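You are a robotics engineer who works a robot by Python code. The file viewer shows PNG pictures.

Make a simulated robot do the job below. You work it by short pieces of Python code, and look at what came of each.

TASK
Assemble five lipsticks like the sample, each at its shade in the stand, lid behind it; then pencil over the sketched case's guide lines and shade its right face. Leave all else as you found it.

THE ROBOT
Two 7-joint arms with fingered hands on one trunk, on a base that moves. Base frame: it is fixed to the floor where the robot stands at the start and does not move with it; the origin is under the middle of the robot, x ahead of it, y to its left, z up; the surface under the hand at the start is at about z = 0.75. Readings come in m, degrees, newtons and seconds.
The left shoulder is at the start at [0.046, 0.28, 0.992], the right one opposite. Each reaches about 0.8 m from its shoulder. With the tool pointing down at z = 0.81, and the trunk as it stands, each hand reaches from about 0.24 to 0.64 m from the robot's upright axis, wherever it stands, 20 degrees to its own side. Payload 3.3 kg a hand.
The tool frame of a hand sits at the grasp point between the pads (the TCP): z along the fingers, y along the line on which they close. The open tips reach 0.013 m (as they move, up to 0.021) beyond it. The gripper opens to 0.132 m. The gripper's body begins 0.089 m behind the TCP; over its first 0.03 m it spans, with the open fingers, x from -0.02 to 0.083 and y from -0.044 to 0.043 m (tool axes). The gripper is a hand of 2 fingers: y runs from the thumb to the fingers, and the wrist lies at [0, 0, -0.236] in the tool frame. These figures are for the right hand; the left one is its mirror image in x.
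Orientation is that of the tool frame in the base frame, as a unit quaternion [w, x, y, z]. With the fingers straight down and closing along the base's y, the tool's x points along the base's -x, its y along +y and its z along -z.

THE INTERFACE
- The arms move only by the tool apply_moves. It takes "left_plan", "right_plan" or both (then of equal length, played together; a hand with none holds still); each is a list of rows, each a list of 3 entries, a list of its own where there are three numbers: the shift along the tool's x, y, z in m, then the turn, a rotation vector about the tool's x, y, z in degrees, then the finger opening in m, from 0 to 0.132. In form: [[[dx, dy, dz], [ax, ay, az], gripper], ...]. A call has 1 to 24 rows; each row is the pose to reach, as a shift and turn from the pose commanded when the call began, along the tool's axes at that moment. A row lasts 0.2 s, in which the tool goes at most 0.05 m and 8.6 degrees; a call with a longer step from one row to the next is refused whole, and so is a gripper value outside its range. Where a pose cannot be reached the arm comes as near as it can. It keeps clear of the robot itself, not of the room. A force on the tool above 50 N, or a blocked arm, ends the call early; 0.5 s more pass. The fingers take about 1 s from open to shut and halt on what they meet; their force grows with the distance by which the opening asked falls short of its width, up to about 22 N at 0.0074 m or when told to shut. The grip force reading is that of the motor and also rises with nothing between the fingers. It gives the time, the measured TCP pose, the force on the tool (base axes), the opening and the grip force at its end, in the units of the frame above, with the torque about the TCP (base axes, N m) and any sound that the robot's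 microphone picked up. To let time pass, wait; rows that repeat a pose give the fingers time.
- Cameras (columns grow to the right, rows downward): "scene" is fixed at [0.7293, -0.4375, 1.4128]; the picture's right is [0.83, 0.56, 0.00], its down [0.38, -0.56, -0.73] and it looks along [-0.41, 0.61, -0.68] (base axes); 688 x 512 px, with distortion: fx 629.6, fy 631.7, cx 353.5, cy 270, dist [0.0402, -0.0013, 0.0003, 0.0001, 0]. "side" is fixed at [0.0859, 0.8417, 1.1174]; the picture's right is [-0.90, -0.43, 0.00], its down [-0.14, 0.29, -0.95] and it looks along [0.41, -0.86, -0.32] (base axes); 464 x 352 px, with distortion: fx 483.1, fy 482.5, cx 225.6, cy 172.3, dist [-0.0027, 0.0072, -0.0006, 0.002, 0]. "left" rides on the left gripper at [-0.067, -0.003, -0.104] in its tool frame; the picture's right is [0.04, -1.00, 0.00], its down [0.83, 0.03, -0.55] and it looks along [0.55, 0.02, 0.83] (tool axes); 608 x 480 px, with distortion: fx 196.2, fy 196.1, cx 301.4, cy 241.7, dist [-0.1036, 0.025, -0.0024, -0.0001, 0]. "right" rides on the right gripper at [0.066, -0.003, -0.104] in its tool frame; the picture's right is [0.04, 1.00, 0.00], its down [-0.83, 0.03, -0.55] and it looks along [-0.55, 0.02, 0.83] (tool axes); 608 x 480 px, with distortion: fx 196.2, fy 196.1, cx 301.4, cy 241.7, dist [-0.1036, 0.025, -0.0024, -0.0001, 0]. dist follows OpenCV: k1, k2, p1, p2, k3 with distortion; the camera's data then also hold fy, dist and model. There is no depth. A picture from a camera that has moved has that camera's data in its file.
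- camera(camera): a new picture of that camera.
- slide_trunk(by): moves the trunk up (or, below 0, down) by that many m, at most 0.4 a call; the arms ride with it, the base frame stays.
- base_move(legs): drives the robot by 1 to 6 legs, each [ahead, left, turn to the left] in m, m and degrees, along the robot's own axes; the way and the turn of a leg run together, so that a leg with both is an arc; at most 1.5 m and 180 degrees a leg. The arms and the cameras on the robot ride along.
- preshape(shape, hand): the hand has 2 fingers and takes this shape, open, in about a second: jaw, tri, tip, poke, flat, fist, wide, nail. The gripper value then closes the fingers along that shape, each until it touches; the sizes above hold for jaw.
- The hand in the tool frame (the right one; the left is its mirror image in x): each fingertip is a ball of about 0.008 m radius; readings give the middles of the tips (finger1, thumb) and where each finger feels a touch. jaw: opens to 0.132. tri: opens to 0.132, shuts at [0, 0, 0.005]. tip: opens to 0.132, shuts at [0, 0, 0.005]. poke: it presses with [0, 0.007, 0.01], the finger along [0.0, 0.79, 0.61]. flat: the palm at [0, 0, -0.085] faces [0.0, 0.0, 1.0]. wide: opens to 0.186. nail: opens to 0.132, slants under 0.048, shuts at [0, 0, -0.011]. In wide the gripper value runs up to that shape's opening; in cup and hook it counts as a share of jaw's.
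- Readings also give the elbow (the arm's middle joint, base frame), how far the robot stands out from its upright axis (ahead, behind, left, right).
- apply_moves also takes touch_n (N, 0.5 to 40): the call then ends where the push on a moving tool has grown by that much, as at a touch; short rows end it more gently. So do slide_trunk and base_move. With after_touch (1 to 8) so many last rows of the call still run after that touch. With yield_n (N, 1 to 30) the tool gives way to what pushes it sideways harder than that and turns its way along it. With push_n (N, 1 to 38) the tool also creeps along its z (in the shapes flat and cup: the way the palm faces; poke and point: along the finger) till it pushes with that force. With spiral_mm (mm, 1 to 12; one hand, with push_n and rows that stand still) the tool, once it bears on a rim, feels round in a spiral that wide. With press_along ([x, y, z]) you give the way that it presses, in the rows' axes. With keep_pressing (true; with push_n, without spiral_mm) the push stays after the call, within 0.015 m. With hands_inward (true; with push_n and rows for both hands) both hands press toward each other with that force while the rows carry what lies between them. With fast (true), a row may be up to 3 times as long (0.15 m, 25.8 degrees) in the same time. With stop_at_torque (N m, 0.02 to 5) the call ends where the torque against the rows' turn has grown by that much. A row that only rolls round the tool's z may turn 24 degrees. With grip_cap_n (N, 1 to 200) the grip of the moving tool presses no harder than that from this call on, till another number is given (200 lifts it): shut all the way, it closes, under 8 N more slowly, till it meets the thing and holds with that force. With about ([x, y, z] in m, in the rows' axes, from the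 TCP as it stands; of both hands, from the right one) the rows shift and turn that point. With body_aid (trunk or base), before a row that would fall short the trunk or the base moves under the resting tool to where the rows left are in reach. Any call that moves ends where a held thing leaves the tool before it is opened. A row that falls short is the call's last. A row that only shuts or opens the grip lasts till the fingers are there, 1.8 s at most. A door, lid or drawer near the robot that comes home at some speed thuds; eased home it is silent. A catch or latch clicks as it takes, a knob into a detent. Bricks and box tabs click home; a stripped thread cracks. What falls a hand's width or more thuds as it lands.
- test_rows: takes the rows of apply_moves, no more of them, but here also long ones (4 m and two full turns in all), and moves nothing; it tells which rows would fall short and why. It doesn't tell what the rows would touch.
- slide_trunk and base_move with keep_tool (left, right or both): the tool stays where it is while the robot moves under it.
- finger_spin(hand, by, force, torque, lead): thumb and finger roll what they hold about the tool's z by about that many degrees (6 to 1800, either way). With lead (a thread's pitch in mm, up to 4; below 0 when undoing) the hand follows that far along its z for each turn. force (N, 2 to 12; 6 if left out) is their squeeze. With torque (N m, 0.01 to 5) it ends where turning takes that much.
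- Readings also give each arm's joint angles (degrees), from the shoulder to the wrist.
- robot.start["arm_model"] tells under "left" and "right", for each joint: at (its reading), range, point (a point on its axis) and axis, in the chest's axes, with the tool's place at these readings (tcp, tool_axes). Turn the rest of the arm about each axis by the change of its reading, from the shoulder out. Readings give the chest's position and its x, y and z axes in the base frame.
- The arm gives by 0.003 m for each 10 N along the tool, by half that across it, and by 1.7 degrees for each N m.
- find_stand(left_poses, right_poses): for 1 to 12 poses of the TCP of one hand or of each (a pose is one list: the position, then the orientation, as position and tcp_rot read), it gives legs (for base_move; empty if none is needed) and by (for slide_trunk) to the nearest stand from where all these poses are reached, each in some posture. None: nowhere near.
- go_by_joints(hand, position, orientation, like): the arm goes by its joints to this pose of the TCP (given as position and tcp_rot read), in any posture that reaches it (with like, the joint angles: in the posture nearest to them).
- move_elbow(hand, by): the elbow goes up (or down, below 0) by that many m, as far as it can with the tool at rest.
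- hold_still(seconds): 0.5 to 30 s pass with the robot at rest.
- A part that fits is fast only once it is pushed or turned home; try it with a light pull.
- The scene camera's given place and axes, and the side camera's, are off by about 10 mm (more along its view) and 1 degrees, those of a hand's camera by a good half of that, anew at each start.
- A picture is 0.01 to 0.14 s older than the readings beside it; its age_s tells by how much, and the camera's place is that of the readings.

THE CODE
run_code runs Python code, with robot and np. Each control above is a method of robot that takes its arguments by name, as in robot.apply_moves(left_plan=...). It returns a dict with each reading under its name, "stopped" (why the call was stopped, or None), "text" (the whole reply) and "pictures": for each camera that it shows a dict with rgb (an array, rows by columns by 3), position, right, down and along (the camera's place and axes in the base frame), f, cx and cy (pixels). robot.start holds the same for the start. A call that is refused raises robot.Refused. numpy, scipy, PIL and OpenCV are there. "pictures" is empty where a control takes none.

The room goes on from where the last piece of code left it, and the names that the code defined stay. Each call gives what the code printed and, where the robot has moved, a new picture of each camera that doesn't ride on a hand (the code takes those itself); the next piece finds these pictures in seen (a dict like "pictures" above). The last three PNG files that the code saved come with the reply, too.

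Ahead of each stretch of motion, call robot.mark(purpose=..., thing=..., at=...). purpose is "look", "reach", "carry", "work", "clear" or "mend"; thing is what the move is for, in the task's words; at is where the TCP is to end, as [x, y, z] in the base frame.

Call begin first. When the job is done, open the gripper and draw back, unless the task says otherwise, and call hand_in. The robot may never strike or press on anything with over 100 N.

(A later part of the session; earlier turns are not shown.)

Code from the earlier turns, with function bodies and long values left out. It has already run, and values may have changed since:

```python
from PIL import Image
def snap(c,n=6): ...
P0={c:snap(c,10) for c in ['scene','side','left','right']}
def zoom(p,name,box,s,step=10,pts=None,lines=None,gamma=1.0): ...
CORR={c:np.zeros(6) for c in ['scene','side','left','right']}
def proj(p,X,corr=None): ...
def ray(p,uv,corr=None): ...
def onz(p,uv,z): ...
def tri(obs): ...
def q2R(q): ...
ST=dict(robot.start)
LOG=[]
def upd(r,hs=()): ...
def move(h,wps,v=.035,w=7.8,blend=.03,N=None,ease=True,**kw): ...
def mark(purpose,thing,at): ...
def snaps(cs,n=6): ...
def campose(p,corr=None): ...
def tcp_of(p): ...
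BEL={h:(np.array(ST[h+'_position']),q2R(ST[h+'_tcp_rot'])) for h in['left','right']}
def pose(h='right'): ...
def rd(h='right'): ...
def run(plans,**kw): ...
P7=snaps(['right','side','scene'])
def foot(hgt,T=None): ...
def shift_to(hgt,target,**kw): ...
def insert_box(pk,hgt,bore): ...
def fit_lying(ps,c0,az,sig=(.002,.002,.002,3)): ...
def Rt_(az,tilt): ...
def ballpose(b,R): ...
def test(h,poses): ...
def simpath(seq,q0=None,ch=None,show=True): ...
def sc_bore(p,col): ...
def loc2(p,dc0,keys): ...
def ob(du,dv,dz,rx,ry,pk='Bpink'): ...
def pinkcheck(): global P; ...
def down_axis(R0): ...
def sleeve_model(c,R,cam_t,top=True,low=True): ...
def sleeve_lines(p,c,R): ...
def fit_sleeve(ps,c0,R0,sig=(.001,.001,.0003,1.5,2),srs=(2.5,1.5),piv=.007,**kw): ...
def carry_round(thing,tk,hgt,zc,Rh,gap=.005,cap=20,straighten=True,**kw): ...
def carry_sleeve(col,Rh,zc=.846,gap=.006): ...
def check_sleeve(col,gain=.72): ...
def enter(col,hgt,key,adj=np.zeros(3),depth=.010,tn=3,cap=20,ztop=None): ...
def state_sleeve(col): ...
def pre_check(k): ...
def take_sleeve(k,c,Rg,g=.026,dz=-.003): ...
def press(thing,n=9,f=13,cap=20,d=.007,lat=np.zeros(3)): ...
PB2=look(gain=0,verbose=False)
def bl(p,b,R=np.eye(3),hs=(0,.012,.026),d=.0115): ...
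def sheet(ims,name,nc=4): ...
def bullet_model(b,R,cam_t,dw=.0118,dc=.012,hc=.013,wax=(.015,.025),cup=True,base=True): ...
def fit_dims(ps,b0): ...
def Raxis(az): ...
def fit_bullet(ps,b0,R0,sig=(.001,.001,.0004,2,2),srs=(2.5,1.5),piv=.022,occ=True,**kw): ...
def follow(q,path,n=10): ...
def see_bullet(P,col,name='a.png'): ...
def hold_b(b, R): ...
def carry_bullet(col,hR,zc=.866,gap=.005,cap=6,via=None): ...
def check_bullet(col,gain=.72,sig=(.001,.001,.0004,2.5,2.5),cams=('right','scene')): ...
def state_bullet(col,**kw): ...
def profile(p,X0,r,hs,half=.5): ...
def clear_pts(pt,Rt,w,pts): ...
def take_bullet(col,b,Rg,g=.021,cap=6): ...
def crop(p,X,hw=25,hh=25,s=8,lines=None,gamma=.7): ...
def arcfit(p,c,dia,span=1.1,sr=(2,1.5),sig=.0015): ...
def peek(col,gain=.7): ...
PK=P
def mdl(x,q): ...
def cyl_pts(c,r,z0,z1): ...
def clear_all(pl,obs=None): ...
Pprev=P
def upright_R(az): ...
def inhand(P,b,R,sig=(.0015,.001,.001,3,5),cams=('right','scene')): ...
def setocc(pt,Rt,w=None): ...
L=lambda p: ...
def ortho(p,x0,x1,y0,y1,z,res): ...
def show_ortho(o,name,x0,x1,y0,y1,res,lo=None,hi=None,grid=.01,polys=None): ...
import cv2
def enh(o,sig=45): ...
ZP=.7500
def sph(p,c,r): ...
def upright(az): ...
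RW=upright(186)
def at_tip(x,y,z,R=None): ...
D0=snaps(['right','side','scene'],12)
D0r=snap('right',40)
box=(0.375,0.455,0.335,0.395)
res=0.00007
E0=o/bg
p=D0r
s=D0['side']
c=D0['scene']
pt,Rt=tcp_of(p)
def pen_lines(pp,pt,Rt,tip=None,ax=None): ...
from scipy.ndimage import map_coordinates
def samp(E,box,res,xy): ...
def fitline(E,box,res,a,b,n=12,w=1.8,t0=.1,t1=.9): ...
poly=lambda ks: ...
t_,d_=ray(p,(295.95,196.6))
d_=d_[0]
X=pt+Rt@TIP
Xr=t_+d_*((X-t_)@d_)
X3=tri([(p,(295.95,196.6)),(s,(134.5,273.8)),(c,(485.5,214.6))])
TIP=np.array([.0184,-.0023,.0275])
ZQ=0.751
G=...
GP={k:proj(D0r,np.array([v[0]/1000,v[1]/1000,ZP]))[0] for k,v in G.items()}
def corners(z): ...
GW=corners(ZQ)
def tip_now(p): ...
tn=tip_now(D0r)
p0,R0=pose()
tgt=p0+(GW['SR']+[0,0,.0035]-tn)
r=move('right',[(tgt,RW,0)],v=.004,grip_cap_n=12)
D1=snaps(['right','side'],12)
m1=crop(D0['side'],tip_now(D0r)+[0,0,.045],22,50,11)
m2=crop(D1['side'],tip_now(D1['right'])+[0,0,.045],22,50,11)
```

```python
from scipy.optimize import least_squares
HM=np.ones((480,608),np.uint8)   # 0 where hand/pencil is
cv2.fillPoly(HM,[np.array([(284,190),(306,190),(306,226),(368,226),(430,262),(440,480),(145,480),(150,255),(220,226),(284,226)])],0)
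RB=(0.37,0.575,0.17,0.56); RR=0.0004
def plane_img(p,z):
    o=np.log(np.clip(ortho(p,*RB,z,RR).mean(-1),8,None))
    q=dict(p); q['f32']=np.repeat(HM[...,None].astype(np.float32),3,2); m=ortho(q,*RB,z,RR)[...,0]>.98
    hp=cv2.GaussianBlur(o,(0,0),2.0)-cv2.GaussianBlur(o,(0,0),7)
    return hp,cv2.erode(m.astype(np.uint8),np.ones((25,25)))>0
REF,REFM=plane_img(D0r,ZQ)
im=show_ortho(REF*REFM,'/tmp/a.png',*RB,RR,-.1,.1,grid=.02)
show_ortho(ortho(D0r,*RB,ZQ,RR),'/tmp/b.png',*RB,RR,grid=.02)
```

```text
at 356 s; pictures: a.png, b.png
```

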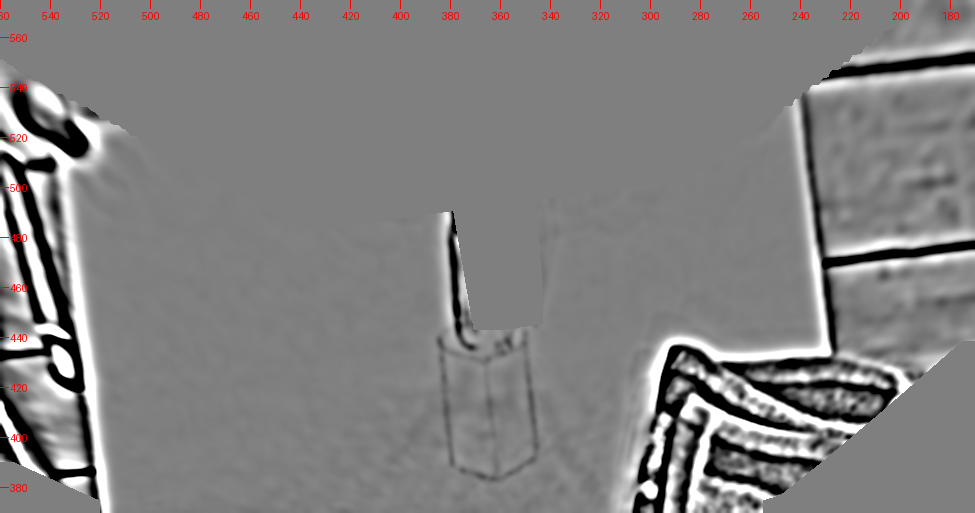

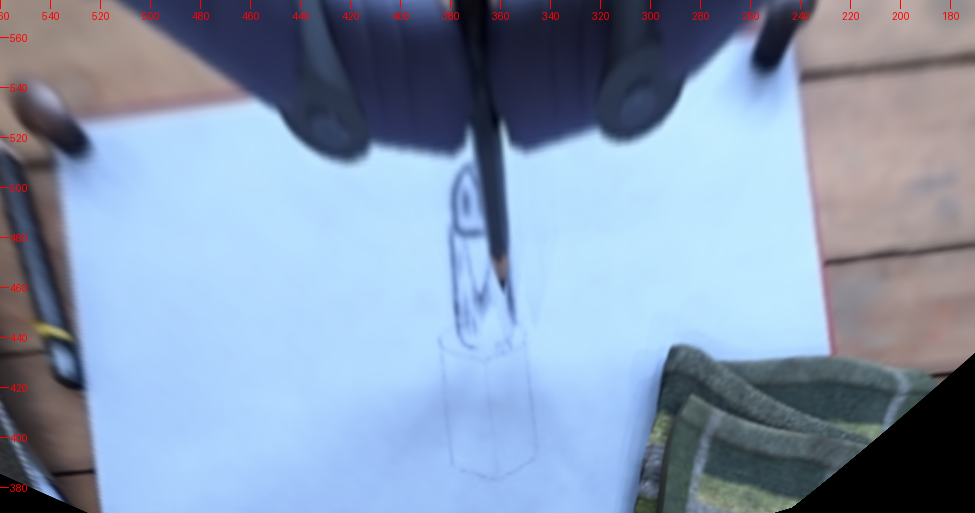

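```python
HM=np.ones((480,608),np.uint8)
cv2.fillPoly(HM,[np.array([(292,194),(299,194),(302,208),(302,230),(362,230),(426,264),(440,480),(145,480),(152,260),(224,230),(288,230),(288,208)])],0)
def plane_img(p,z):
    o=np.log(np.clip(ortho(p,*RB,z,RR).mean(-1),8,None))
    q=dict(p); q['f32']=np.repeat(HM[...,None].astype(np.float32),3,2); m=(ortho(q,*RB,z,RR)[...,0]>.98).astype(np.float32)
    g=lambda s:cv2.GaussianBlur(o*m,(0,0),s)/np.maximum(cv2.GaussianBlur(m,(0,0),s),1e-3)
    return g(2.0)-g(6),cv2.erode(m.astype(np.uint8),np.ones((11,11)))>0
def make_ref(p,case=True):
    hp,m=plane_img(p,ZQ)
    xs=np.arange(RB[1],RB[0],-RR); ys=np.arange(RB[3],RB[2],-RR); XX,YY=np.meshgrid(xs,ys,indexing='ij')
    ye=0.5205+(XX-0.37)*0.108   # left paper edge
    w=np.zeros_like(hp)
    w[(np.abs(YY-ye)<.004)&((XX<.412)|((XX>.47)&(XX<.503)))]=.35
    w[(XX>.378)&(XX<.394)&(YY>ye)&(YY<.538)]=.35
    w[(XX>.445)&(XX<.556)&(YY>.175)&(YY<.245)&~((XX>.535)&(YY>.232))]=.5
    w[(XX>.449)&(XX<.512)&(YY>.352)&(YY<.386)]=1.0
    if case: w[(XX>.379)&(XX<=.449)&(YY>.342)&(YY<.389)]=2.0
    gm=np.hypot(*np.gradient(hp))*w*m
    sel=gm>.0012; idx=np.flatnonzero(sel); idx=idx[::max(1,len(idx)//9000)]
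    return dict(X=np.c_[XX.ravel()[idx],YY.ravel()[idx],np.full(len(idx),ZQ)],v=hp.ravel()[idx],w=w.ravel()[idx])
def register(p,ref,verbose=True):
    p['dc']=np.zeros(6)
    for it in range(4):
        hp,m=plane_img(p,ZQ); dc0=np.array(p['dc']); R0_,t0_=campose(p); base=CORR['right']+dc0
        hp_=cv2.GaussianBlur(hp,(0,0),3) if it==0 else hp
        def where(x):
            R,t=campose(p,base+x*[1e-3,1e-3,1e-3,5e-3,5e-3,5e-3]); d=((ref['X']-t)@R)@R0_.T; Y=t0_+d*((ZQ-t0_[2])/d[:,2])[:,None]
            return [(RB[1]-Y[:,0])/RR,(RB[3]-Y[:,1])/RR]
        ok=map_coordinates(m.astype(float),where(np.zeros(6)),order=0)>.5
        def f(x):
            e=(map_coordinates(hp_,where(x),order=1)-ref['v'])*ref['w']*ok/.006
            return np.r_[e,(x[3:]+dc0[3:]/5e-3)*(30 if it<1 else 3)]
        s=least_squares(f,np.zeros(6),loss='soft_l1',diff_step=None,jac='3-point',x_scale=1,max_nfev=40)
        p['dc']=dc0+s.x*[1e-3,1e-3,1e-3,5e-3,5e-3,5e-3]
    if verbose: print('dc mm',np.round(p['dc'][:3]*1000,2),'deg',np.round(np.degrees(p['dc'][3:]),2),'rms',round(float(np.sqrt(np.mean(s.fun**2))),2),'n',ok.sum())
    return p
REF0=make_ref(D0r)
register(D1['right'],REF0)
print('true move',(tip_now(D1['right'])-tip_now(D0r))*1000,'cmd',(tgt-p0)*1000,'reading',(rd()[0]-np.array(D0r['st']['right_position']))*1000)
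print(tip_now(D1['right']),GW['SR'])
zoom(D1['right'],'/tmp/a.png',(270,90,380,225),8,step=5,gamma=2,lines=[proj(D1['right'],np.array([GW[k] for k in ks])) for ks in [['SR','TR2','TR','BR2','BR','BM','BL','LM','TL','TL2','SL1','SL'],['TL','TM','TR'],['TM','BM']]])
```

```text
dc mm [1.72 0.7  1.79] deg [ 0.05  0.06 -0.07] rms 1.61 n 8692
true move [ 2.2332 -4.3505 -8.2451] cmd [ 1.5411 -4.0922 -8.3971] reading [ 1.8 -3.6 -9.3]
[0.4463 0.3527 0.7547] [0.4456 0.3529 0.751 ]
at 356 s; pictures: a.png
```

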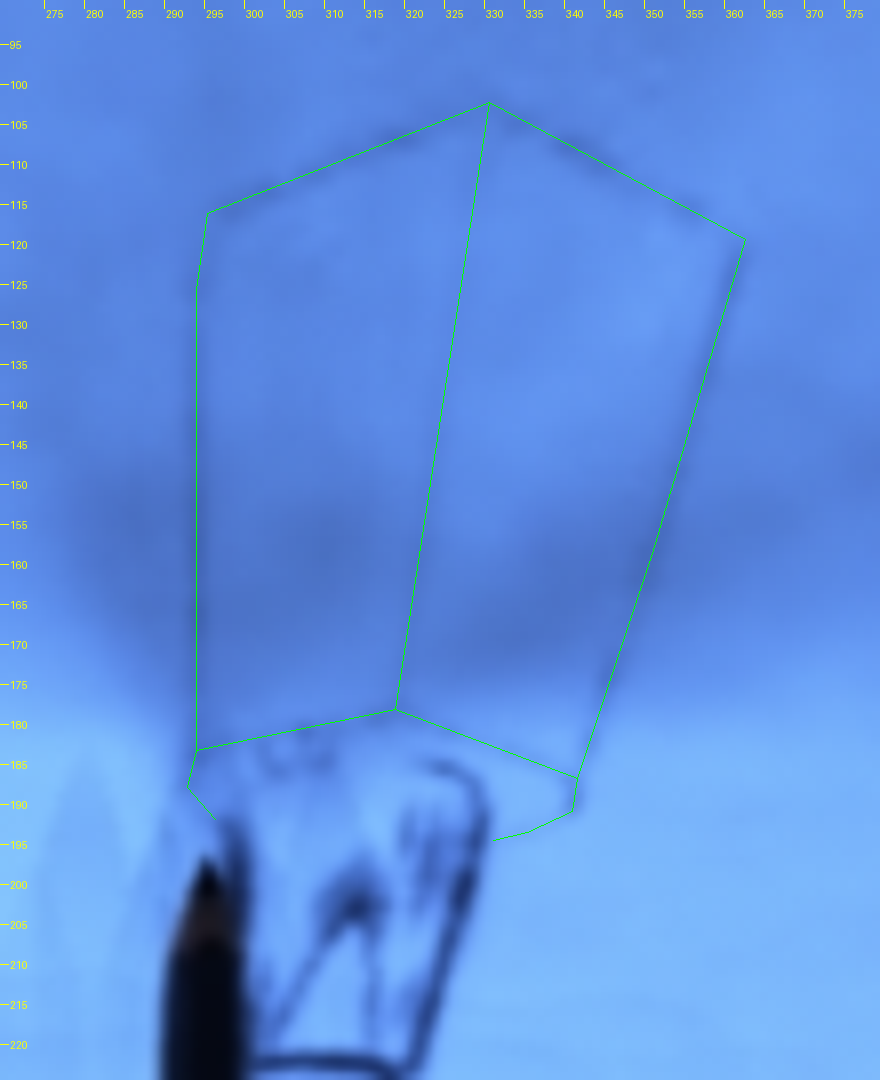

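```python
def set_tip(p,uv):
    global TIP
    pt,Rt=tcp_of(p); t_,d_=ray(p,uv); d_=d_[0]; X=pt+Rt@TIP; TIP=Rt.T@(t_+d_*((X-t_)@d_)-pt); return TIP*1000
print(set_tip(D1['right'],(295.2,196.5)))
tn=tip_now(D1['right']); p0,R0=pose(); dxy=(GW['SR']-tn)*[1,1,0]; print(dxy*1000)
rows=[(p0+dxy*min(1,(i+1)/3)-[0,0,z/1000],RW,0) for i,z in enumerate([.8,1.6,2.2,2.7,3.1,3.5,3.9,4.3,4.7,5.1,5.5,5.9,6.3])]
r=run({'right':rows},touch_n=1.0)
print(r['text'].split('\n')[0:1],[l for l in r['text'].split('\n') if 'stopp' in l or 'heard' in l or 'mean' in l])
print(r.get('right_touch'))
D2=snaps(['right','side'],12); register(D2['right'],REF0); print(tip_now(D2['right']))
zoom(D2['right'],'/tmp/a.png',(270,170,340,225),16,step=5,gamma=2,lines=[proj(D2['right'],np.array([GW[k] for k in ['SR','TR2','TR','BR2']])),proj(D2['right'],np.array([GW[k] for k in ['TR','TM','TL','TL2','SL1','SL']]))])
```

```text
[18.3338 -2.8324 27.4699]
[-0.7918  0.7843 -0.    ]
[right] t=358.4 p=[0.4495 0.354  0.785 ] err=[1.2 1.3 2.9] er=[-0.3 -0.3 -0.1] F=[0.0, -0.1, 0.3] w=0.0023 gf=5.2 j=[71, 11, -110, 88, -66, -47, 94] stop=stopped in row 8 (right hand): the force on the tool changed by as much as was asked; the commanded pose now lies on the row's line, as far along as the tool got
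['time: 358.4'] ["stopped in row 8 (right hand): the force on the tool changed by as much as was asked; the commanded pose now lies on the row's line, as far along as the tool got"]
[[-0.0024, 0.0032, -0.0081], [-0.0018, -0.0047, -0.008]]
dc mm [0.85 1.14 1.03] deg [-0.1  -0.01 -0.  ] rms 1.55 n 8498
[0.4461 0.353  0.752 ]
at 358 s; pictures: scene, side, a.png
```

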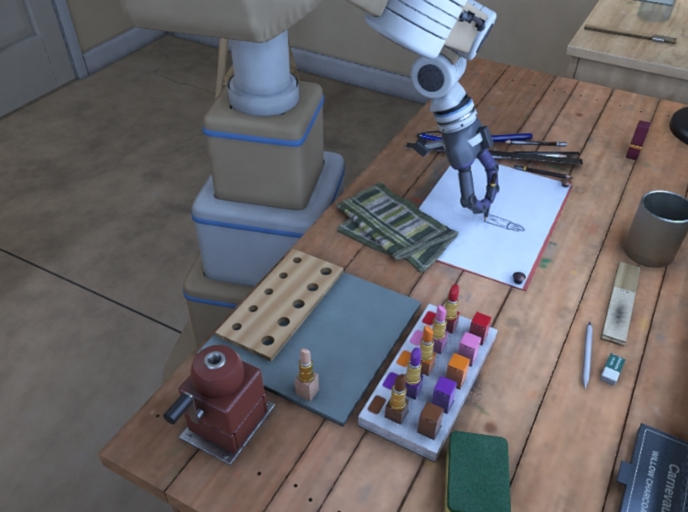

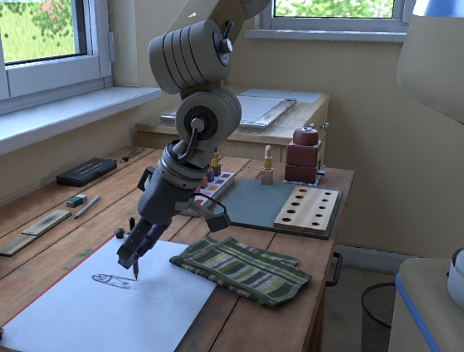

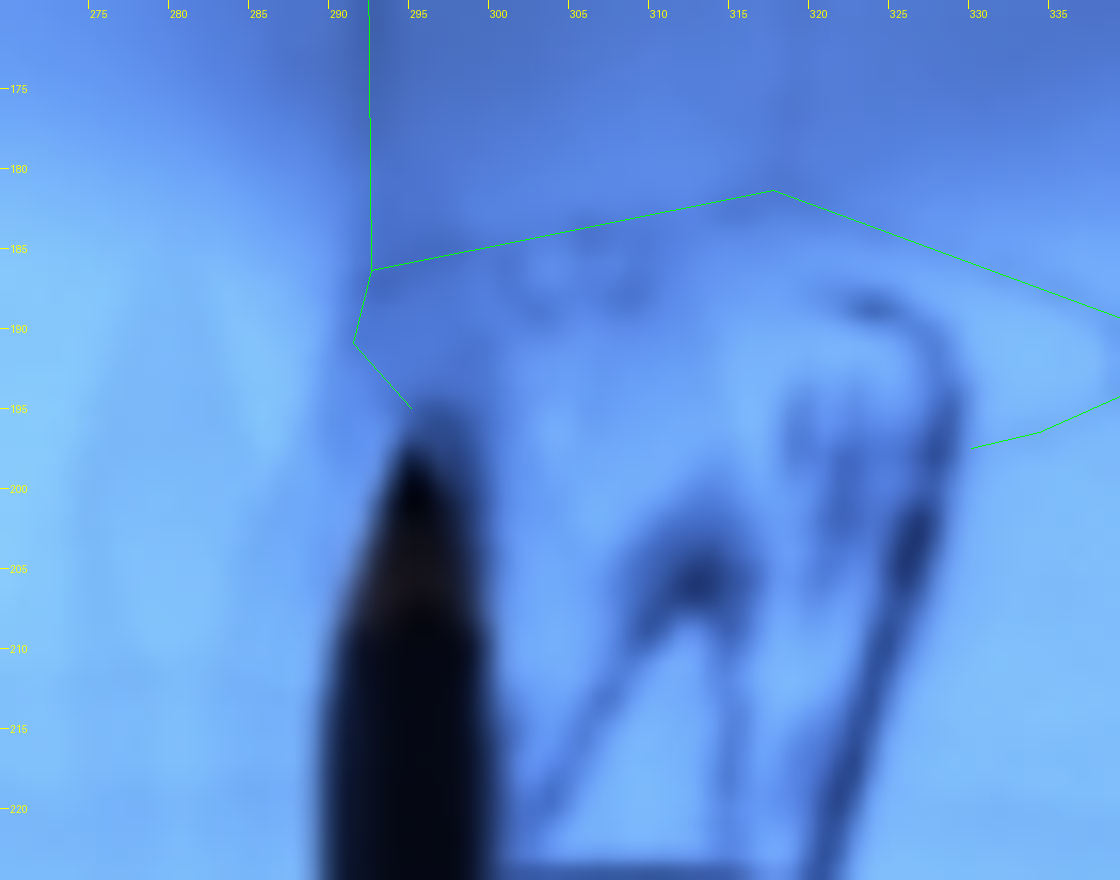

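```python
ZQ_=0.7515
def stroke_rows(start,pts,Rt,step=3.0,lead=1,pre=0.0,dwell=()):
    # start: where the tip is now (world xy); pts: world xy targets; rows as shifts in tool axes, no turn
    P=[np.array(start[:2])]+[np.array(q[:2]) for q in pts]; out=[P[0]]*lead
    for i,(a,b) in enumerate(zip(P[:-1],P[1:])):
        n=max(1,int(np.ceil(np.linalg.norm(b-a)*1000/step-.15)))
        out+=[a+(b-a)*(k+1)/n for k in range(n)]
        if i in dwell: out.append(b)
    return [[[float(v) for v in Rt.T@np.r_[q-P[0],-pre]],[0,0,0],0.0] for q in out]
def draw(rows,Rt,f=1.5,**kw):
    r=robot.apply_moves(right_plan=rows,push_n=f,press_along=down_axis(Rt),**kw); upd(r,['right']); BEL['right']=rd()
    print(len(rows),'rows; touch',r.get('right_touch'),'torque',r['right_ft_torque'],'mean',r.get('right_mean force'))
    print([l for l in r['text'].split('\n') if not l.startswith(('left','right','chest','stands','robot','trunk','time'))])
    return r
CB=(0.375,0.46,0.335,0.395); CR=0.00008
ALL=[['SR','TR2','TR','BR2','BR','BM','BL','LM','TL','TL2','SL1','SL'],['TL','TM','TR'],['TM','BM']]
def check(ref=None,n=14,name='/tmp/a.png',extra=None):
    p=snap('right',n); p['st']=dict(ST); register(p,REF1 if ref is None else ref)
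    o=ortho(p,*CB,ZQ,CR).mean(-1); bg=np.percentile(o,80)
    a=show_ortho(o/bg,None,*CB,CR,.3,1.1,grid=.005)
    b=show_ortho(o/bg,None,*CB,CR,.7,1.1,grid=.005,polys=[[GW[k] for k in ks] for ks in ALL]+(extra or []))
    sheet([a,b],name); print('nominal tip',tip_now(p)); return p
REF1=make_ref(D0r,case=False)
p=D2['right']; Rt=tcp_of(p)[1]
t0=onz(p,(295.1,196.4),ZQ); print('tip on paper',t0)
start=tip_now(p); start[:2]=(t0[:2]+start[:2])/2; print(start)
mid1=GW['TR']+(GW['BR2']-GW['TR'])*.35
rows=stroke_rows(start,[GW['TR2'],GW['TR'],mid1],Rt,step=2.5,lead=3,pre=0.0004)
mark('work','pencil over the guide lines',rd()[0]+(mid1-start)*[1,1,0])
r=draw(rows,Rt,1.5)
D3=check()
zoom(D3,'/tmp/b.png',(270,170,340,360),6,step=10)
```

```text
tip on paper [0.4471 0.353  0.751 ]
[0.4466 0.353  0.752 ]
[right] t=361.6 p=[0.4253 0.3501 0.7831] F=[0.2, -0.5, -0.1] w=0.002 gf=5.9 j=[69.3, 10.5, -109.5, 91.9, -71.0, -49.9, 100.8] stop=None
14 rows; touch [[-0.0019, 0.0029, -0.0063], [-0.0034, -0.0054, -0.0064]] torque [0.0, 0.0, -0.01] mean None
[]
dc mm [1.41 1.31 1.6 ] deg [0.1  0.06 0.09] rms 1.38 n 6462
nominal tip [0.423  0.3483 0.7504]
at 362 s; pictures: scene, side, a.png, b.png
```

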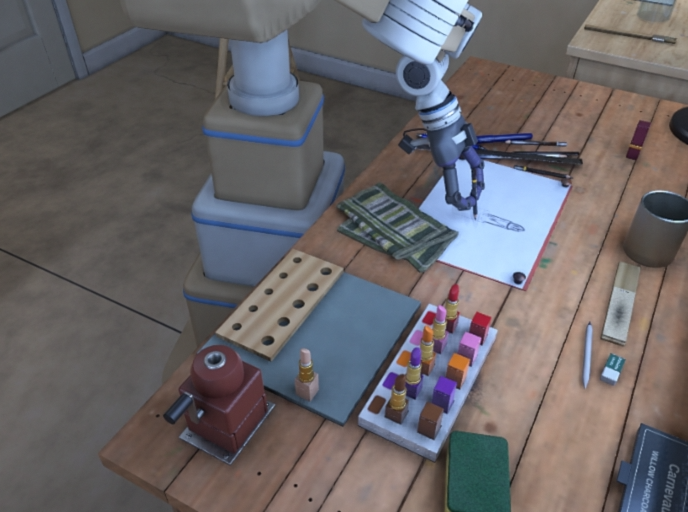

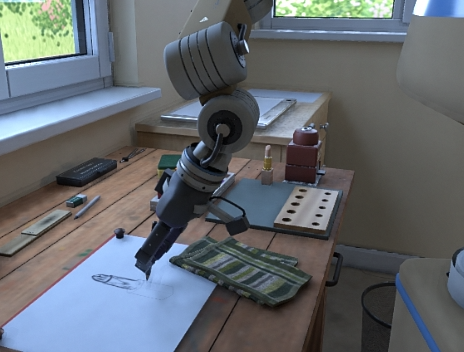

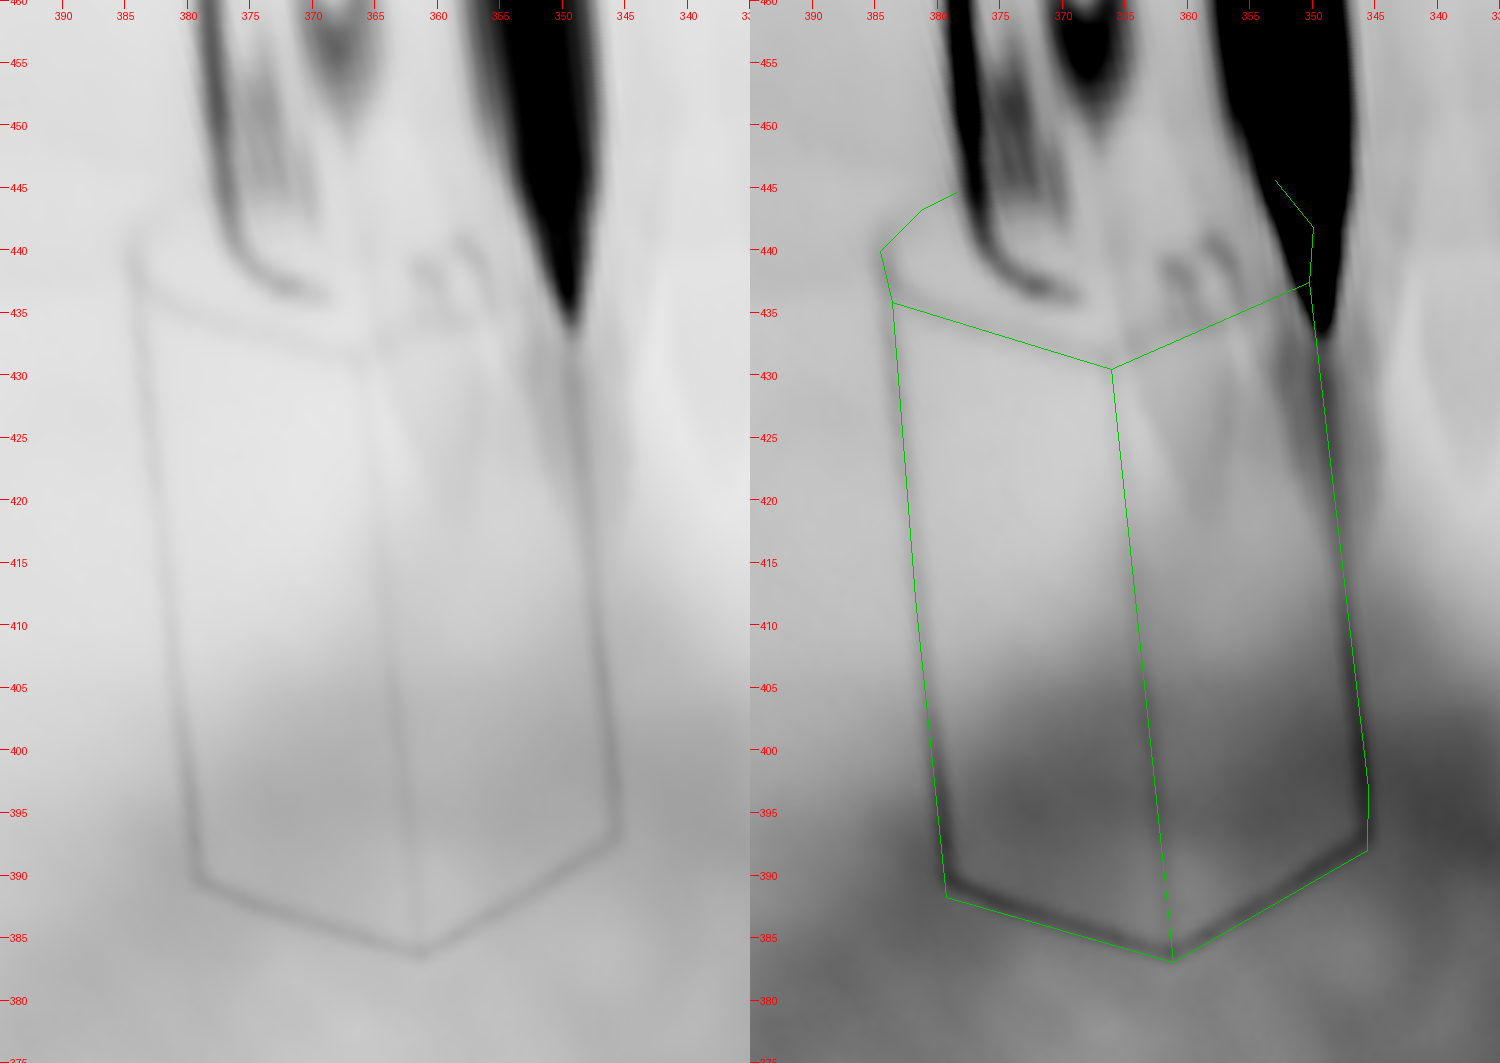

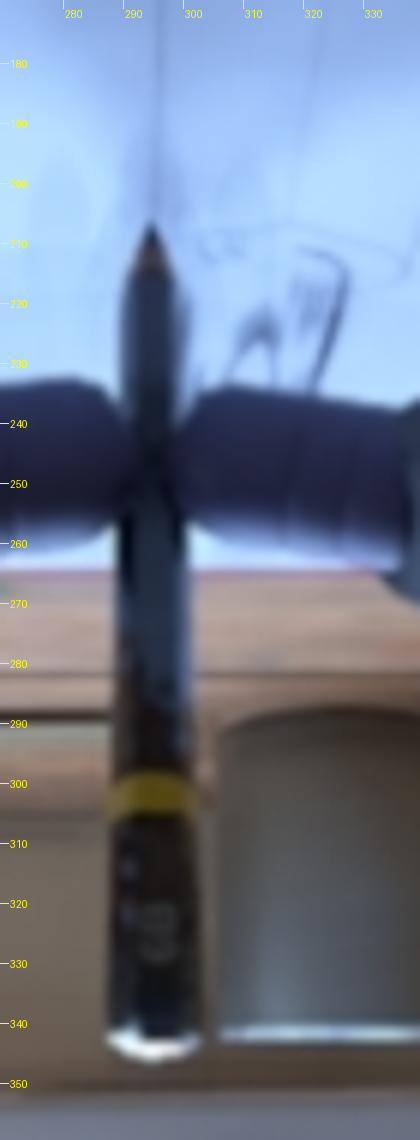

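```python
D3s=snaps(['side','scene'],20)
pt,Rt=tcp_of(D3); X=onz(D3,(294.7,206.3),ZQ); print('tip',X,Rt.T@(X-pt)*1000)
mid_=X+[0,0,.04]
sheet([crop(D3s['side'],mid_,30,50,10),crop(D3s['scene'],mid_,35,50,10)],'/tmp/a.png')
Xs=np.array([.44,.36,ZQ])
sheet([crop(D0['side'],Xs,25,15,16,gamma=2),crop(D3s['side'],Xs,25,15,16,gamma=2)],'/tmp/b.png')
sheet([crop(D0['scene'],Xs,25,15,16,gamma=2),crop(D3s['scene'],Xs,25,15,16,gamma=2)],'/tmp/c.png')
print(LOG[-1])
```

```text
tip [0.4332 0.3491 0.751 ] [ 9.0002 -3.0327 31.7529]
time: 361.6
left_position: [0.3039, 0.7061, 1.1727]
left_tcp_rot: [-0.001, -0.202, 0.979, 0.0]
left_contact_force: [0.5, -0.3, -0.8]
left_ft_torque: [0.01, 0.01, 0.0]
left_gripper_width: 0.1319
left_gripper_force: 0.0
left_shape: jaw
left_fingertips: [[0.0004, 0.0736, 0.005], [0.0007, -0.0749, 0.0053]]
left_joint angles: [138.2, 11.7, -127.8, 77.1, -78.6, 50.3, -125.5]
left_elbow: [0.0817, 0.7144, 1.4592]
right_position: [0.4253, 0.3501, 0.7831]
right_tcp_rot: [0.241, -0.046, 0.969, 0.024]
right_contact_force: [0.2, -0.5, -0.1]
right_ft_torque: [0.0, 0.0, -0.01]
right_gripper_width: 0.002
right_gripper_force: 5.9
right_shape: nail
right_fingertips: [[-0.0001, 0.0075, -0.009], [-0.0001, -0.0109, -0.0104]]
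right_touch: [[-0.0019, 0.0029, -0.0063], [-0.0034, -0.0054, -0.0064]]
right_joint angles: [69.3, 10.5, -109.5, 91.9, -71.0, -49.9, 100.8]
right_elbow: [0.3792, 0.1643, 1.1439]
right joints allow a turn about the tool's z of: [280.0, -290.0]
trunk travel left (down, up): [-0.538, 0.223]
robot x, y, heading: [-0.0065, 0.3318, 23.0]
stands out: [0.524, 0.296, 0.392, 0.37]
chest position: [0.0, 0.3361, 1.2559]
chest axes: [[0.9182, 0.3957, -0.0163], [-0.3957, 0.9184, -0.0002], [0.0149, 0.0067, 0.9999]]
at 362 s; pictures: a.png, b.png, c.png
```

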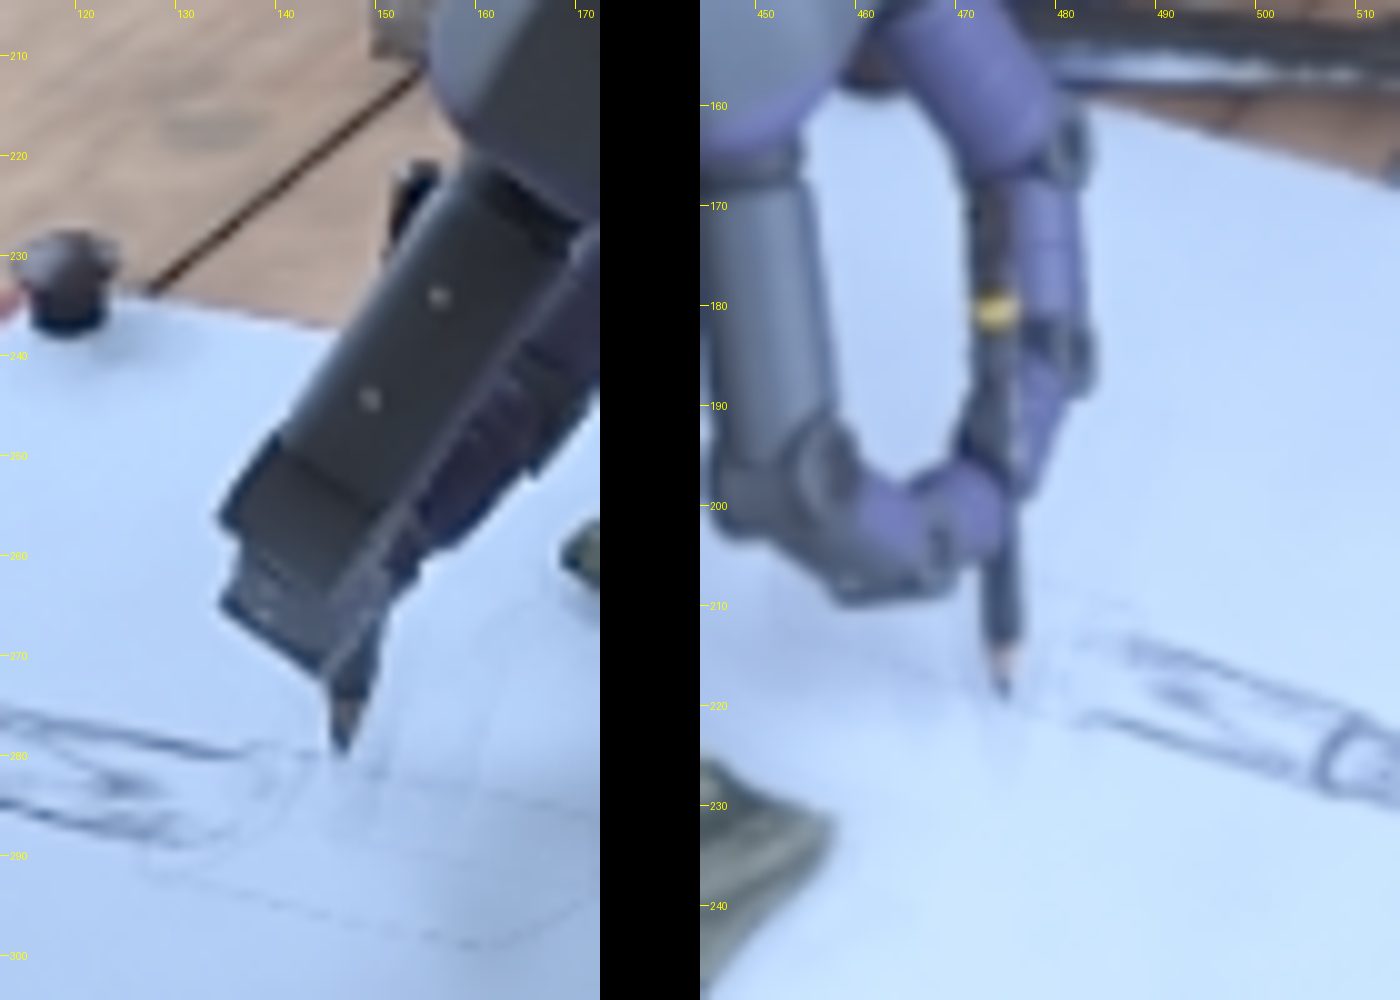

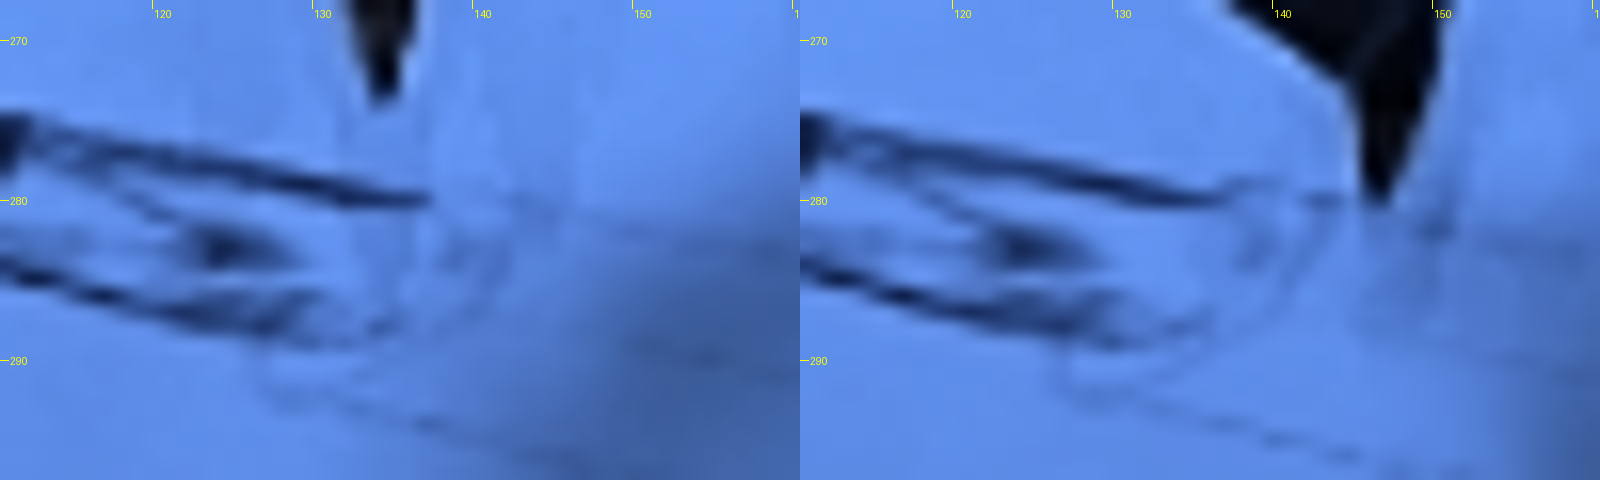

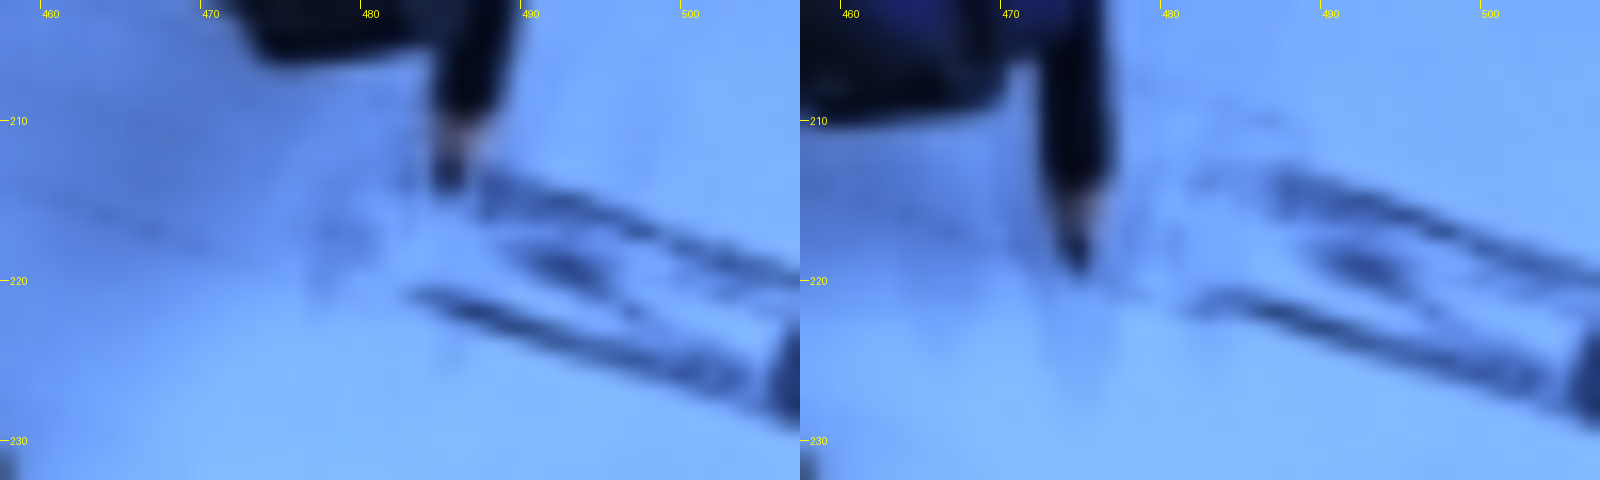

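```python
pics=[]
for k,v in list(globals().items()):
    if isinstance(v,dict):
        for kk,vv in v.items():
            if isinstance(vv,dict) and 'rgb' in vv and 'st' in vv and kk=='right':
                pics.append((vv['st'].get('time'),k,vv['st'].get('right_shape'),vv['st'].get('right_gripper_width'),vv['st'].get('right_gripper_force'),list(v.keys())))
for x in sorted(pics,key=lambda x:x[0] or 0): print(x)
```

```text
(0.0, 'P0', 'jaw', 0.1318, 0.1, ['scene', 'side', 'left', 'right'])
(4.2, 'P1', 'jaw', 0.1318, 0.0, ['scene', 'side', 'left', 'right'])
(14.2, 'P3', 'jaw', 0.0346, 0.0, ['scene', 'side', 'right'])
(15.4, 'P4', 'jaw', 0.026, 0.0, ['scene', 'side', 'right'])
(16.6, 'P5', 'jaw', 0.0178, 7.1, ['right'])
(19.0, 'P6', 'jaw', 0.0178, 6.9, ['right', 'side', 'scene'])
(20.9, 'P7', 'jaw', 0.0179, 6.7, ['right', 'side', 'scene'])
(188.0, 'PB1', 'jaw', 0.0243, 0.1, ['right', 'scene'])
(190.2, 'PB2', 'jaw', 0.0121, 6.6, ['right', 'scene'])
(201.4, 'PB3', 'jaw', 0.0262, 0.1, ['right', 'scene'])
(203.5, 'PB4', 'jaw', 0.0149, 7.5, ['right', 'scene'])
(228.7, 'PSAMP', 'jaw', 0.02, 0.1, ['right', 'scene'])
(263.9, 'PK', 'jaw', 0.0218, 0.1, ['right', 'scene'])
(282.7, 'Pprev', 'jaw', 0.0057, 2.3, ['right', 'scene', 'side'])
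(342.2, 'PN1', 'nail', 0.0257, 0.1, ['right', 'scene', 'side'])
(347.1, 'P', 'nail', 0.0039, 4.3, ['right', 'side', 'scene'])
(347.1, 'PN2', 'nail', 0.0039, 4.3, ['right', 'side', 'scene'])
(347.1, 'PN3', 'nail', 0.0039, 4.3, ['right', 'scene', 'side'])
(349.1, 'PN4', 'nail', 0.0039, 3.5, ['right', 'side'])
(349.5, 'PN5', 'nail', 0.0034, 5.4, ['right', 'side'])
(355.1, 'D0', 'nail', 0.0026, 3.0, ['right', 'side', 'scene'])
(356.3, 'D1', 'nail', 0.0023, 5.4, ['right', 'side'])
(358.4, 'D2', 'nail', 0.0023, 5.2, ['right', 'side'])
at 362 s; pictures: none, as the robot has not moved
```

```python
ims=[]
for P_ in [PB2,Pprev,PK]:
    zoom(P_['right'],'/tmp/_a.bmp',(170,190,430,420),2.6,step=20,gamma=.6); ims.append(Image.open('/tmp/_a.bmp').copy())
sheet(ims,'/tmp/a.png')
ims=[]
for P_,c in [(PB2,'scene'),(Pprev,'scene'),(Pprev,'side'),(P7,'side')]:
    st=P_[c]['st']; X=np.array(st['right_position']); R=q2R(st['right_tcp_rot']); ims.append(crop(P_[c],X-R[:,2]*.04,40,50,6))
sheet(ims,'/tmp/b.png')
for P_ in [PB2,Pprev,PK]: print(P_['right']['st']['right_fingertips'],P_['right']['st'].get('right_touch'))
```

```text
[[0.0002, 0.0152, 0.0045], [-0.0004, -0.0128, 0.0039]] [[-0.0001, 0.0087, 0.0055], [0.0012, -0.0067, 0.0048]]
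[[0.0, 0.0116, 0.0064], [0.0, -0.0124, 0.0042]] [[-0.0021, 0.0059, 0.0072], [-0.0023, -0.0046, 0.0072]]
[[0.0001, 0.0187, 0.0058], [-0.0001, -0.0198, 0.005]] [[-0.0001, 0.0059, 0.0041], [0.0005, -0.0061, 0.0045]]
at 362 s; pictures: b.png
```

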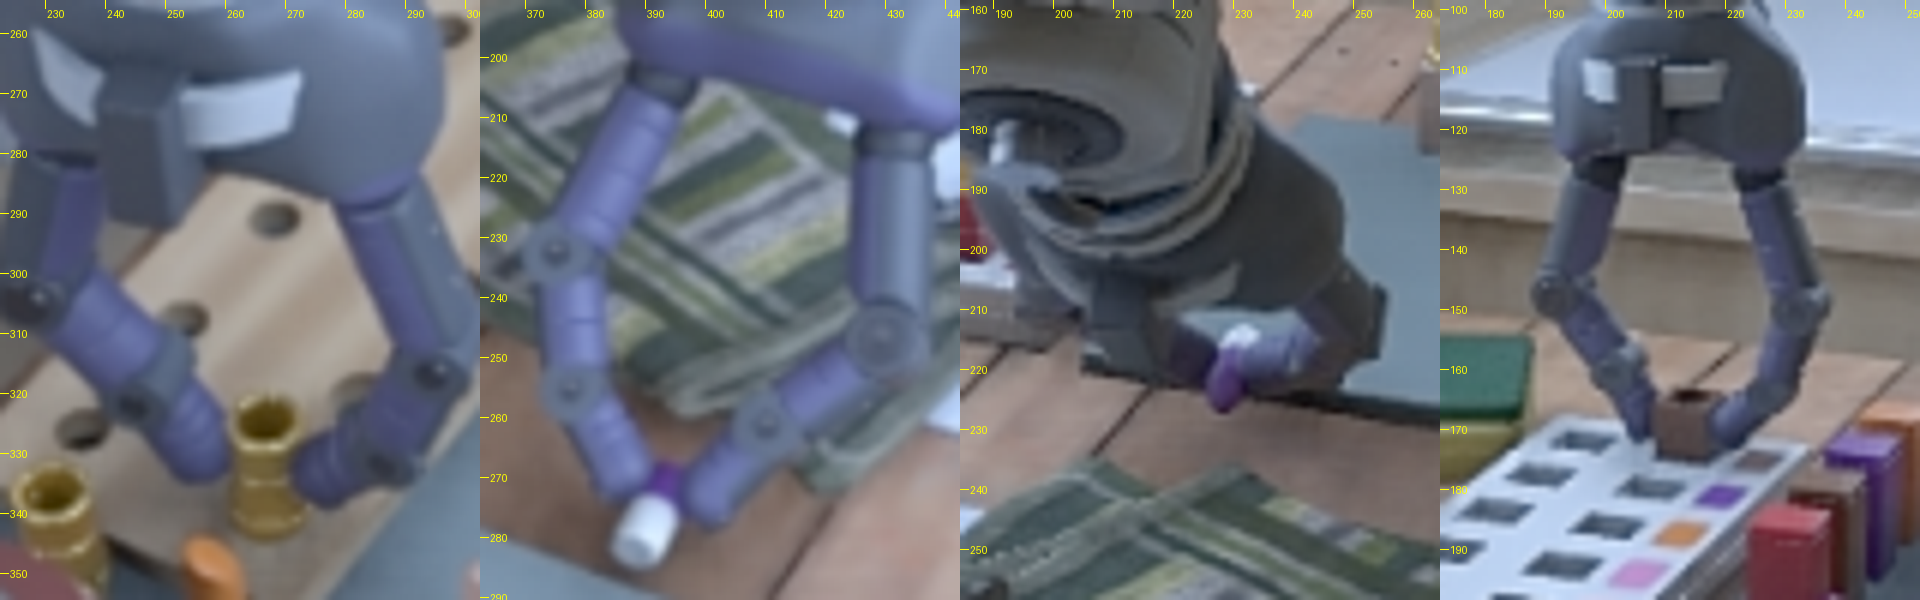

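View /tmp/a.png

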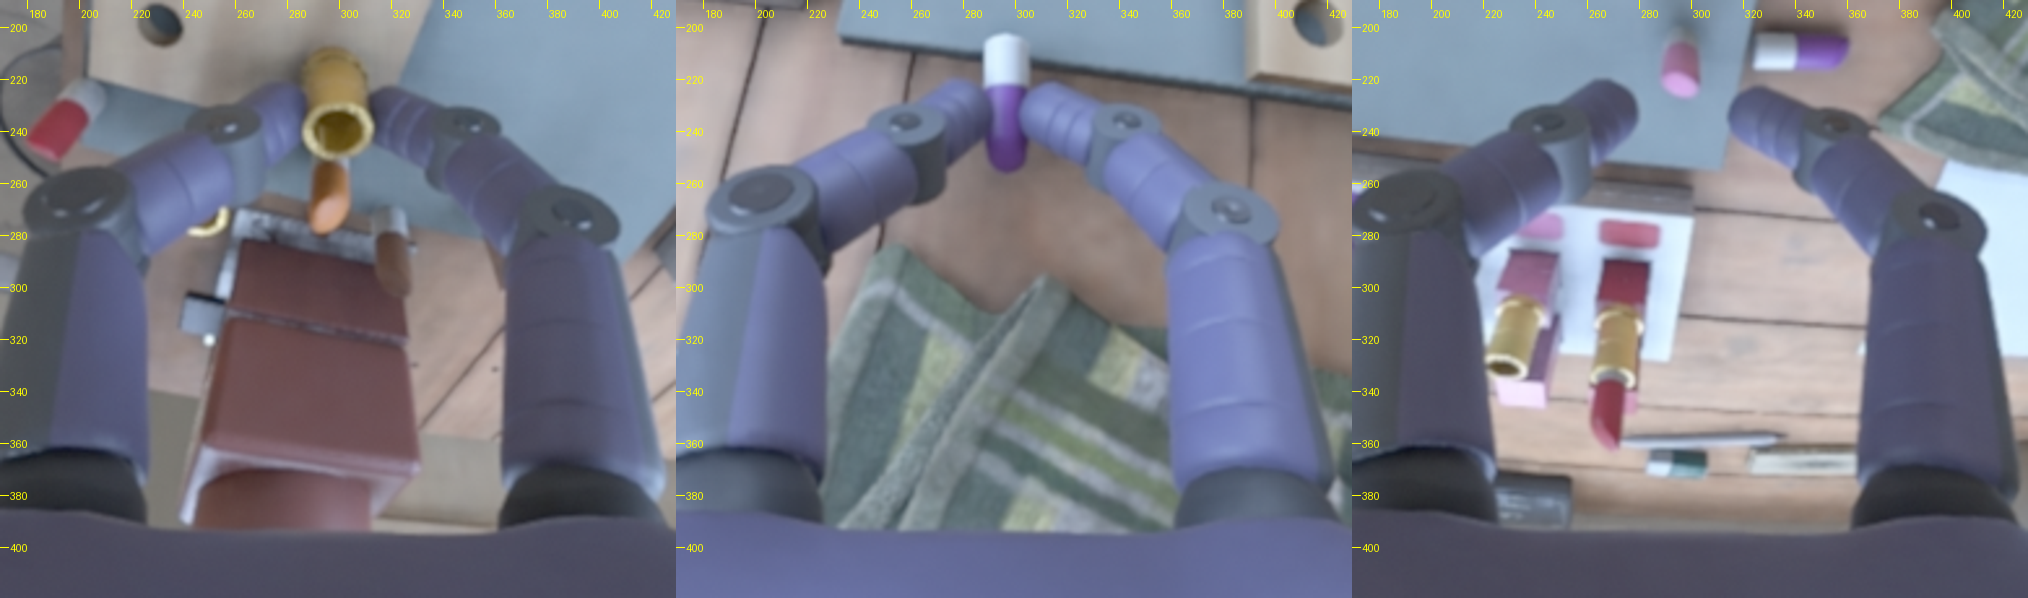

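View /tmp/b.png

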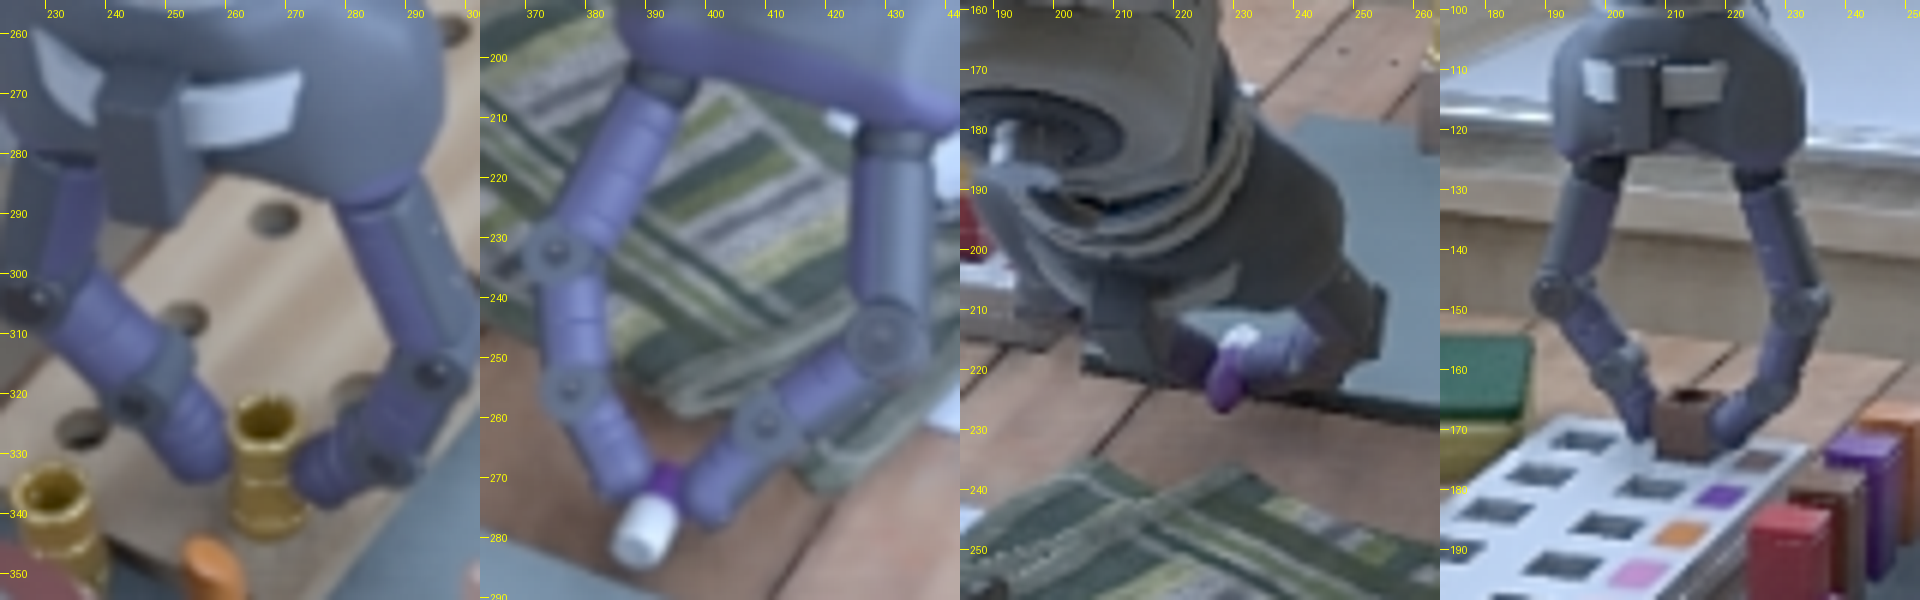

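```python
KB=(0.33,0.45,0.20,0.32); KR=0.0005
def gray_hp(p,z,mask=None):
    o=np.log(np.clip(ortho(p,*KB,z,KR).mean(-1),5,None)); h=cv2.GaussianBlur(o,(0,0),1.2)-cv2.GaussianBlur(o,(0,0),6); return h
def ncc(a,b,s=7):
    g=lambda x:cv2.GaussianBlur(x,(0,0),s)
    return g(a*b)/np.sqrt(g(a*a)*g(b*b)+1e-9)
zs=np.arange(0.748,0.782,0.0005)
ims=[]
HS={}
for nm,(pa,pb) in {'D0-D3':(D0r,D3),'scene-side':(D3s['scene'],D3s['side']),'D3-scene':(D3,D3s['scene']),'P0-D3':(P0['left'],D3)}.items():
    C=np.array([ncc(gray_hp(pa,z),gray_hp(pb,z)) for z in zs]); H=zs[C.argmax(0)]; ok=C.max(0)>.6; HS[nm]=(H,C.max(0))
    col=cv2.applyColorMap(np.clip((H-.75)/.025*255,0,255).astype(np.uint8),cv2.COLORMAP_JET)[...,::-1]*ok[...,None]
    ims.append(show_ortho(cv2.resize(col.astype(np.uint8),None,fx=2,fy=2,interpolation=cv2.INTER_NEAREST),None,*KB,KR/2))
sheet(ims,'/tmp/a.png')
sheet([show_ortho(ortho(p_,*KB,.758,KR/2)*g_,None,*KB,KR/2) for p_,g_ in [(D3,1.8),(D3s['scene'],1.5),(D3s['side'],1.8),(P0['left'],1.5)]],'/tmp/b.png')
Xc=np.array([.39,.26,.758])
sheet([crop(D3s['side'],Xc,75,45,7),crop(D3s['scene'],Xc,65,45,7)],'/tmp/c.png')
```

```text
at 362 s; pictures: a.png, b.png
```

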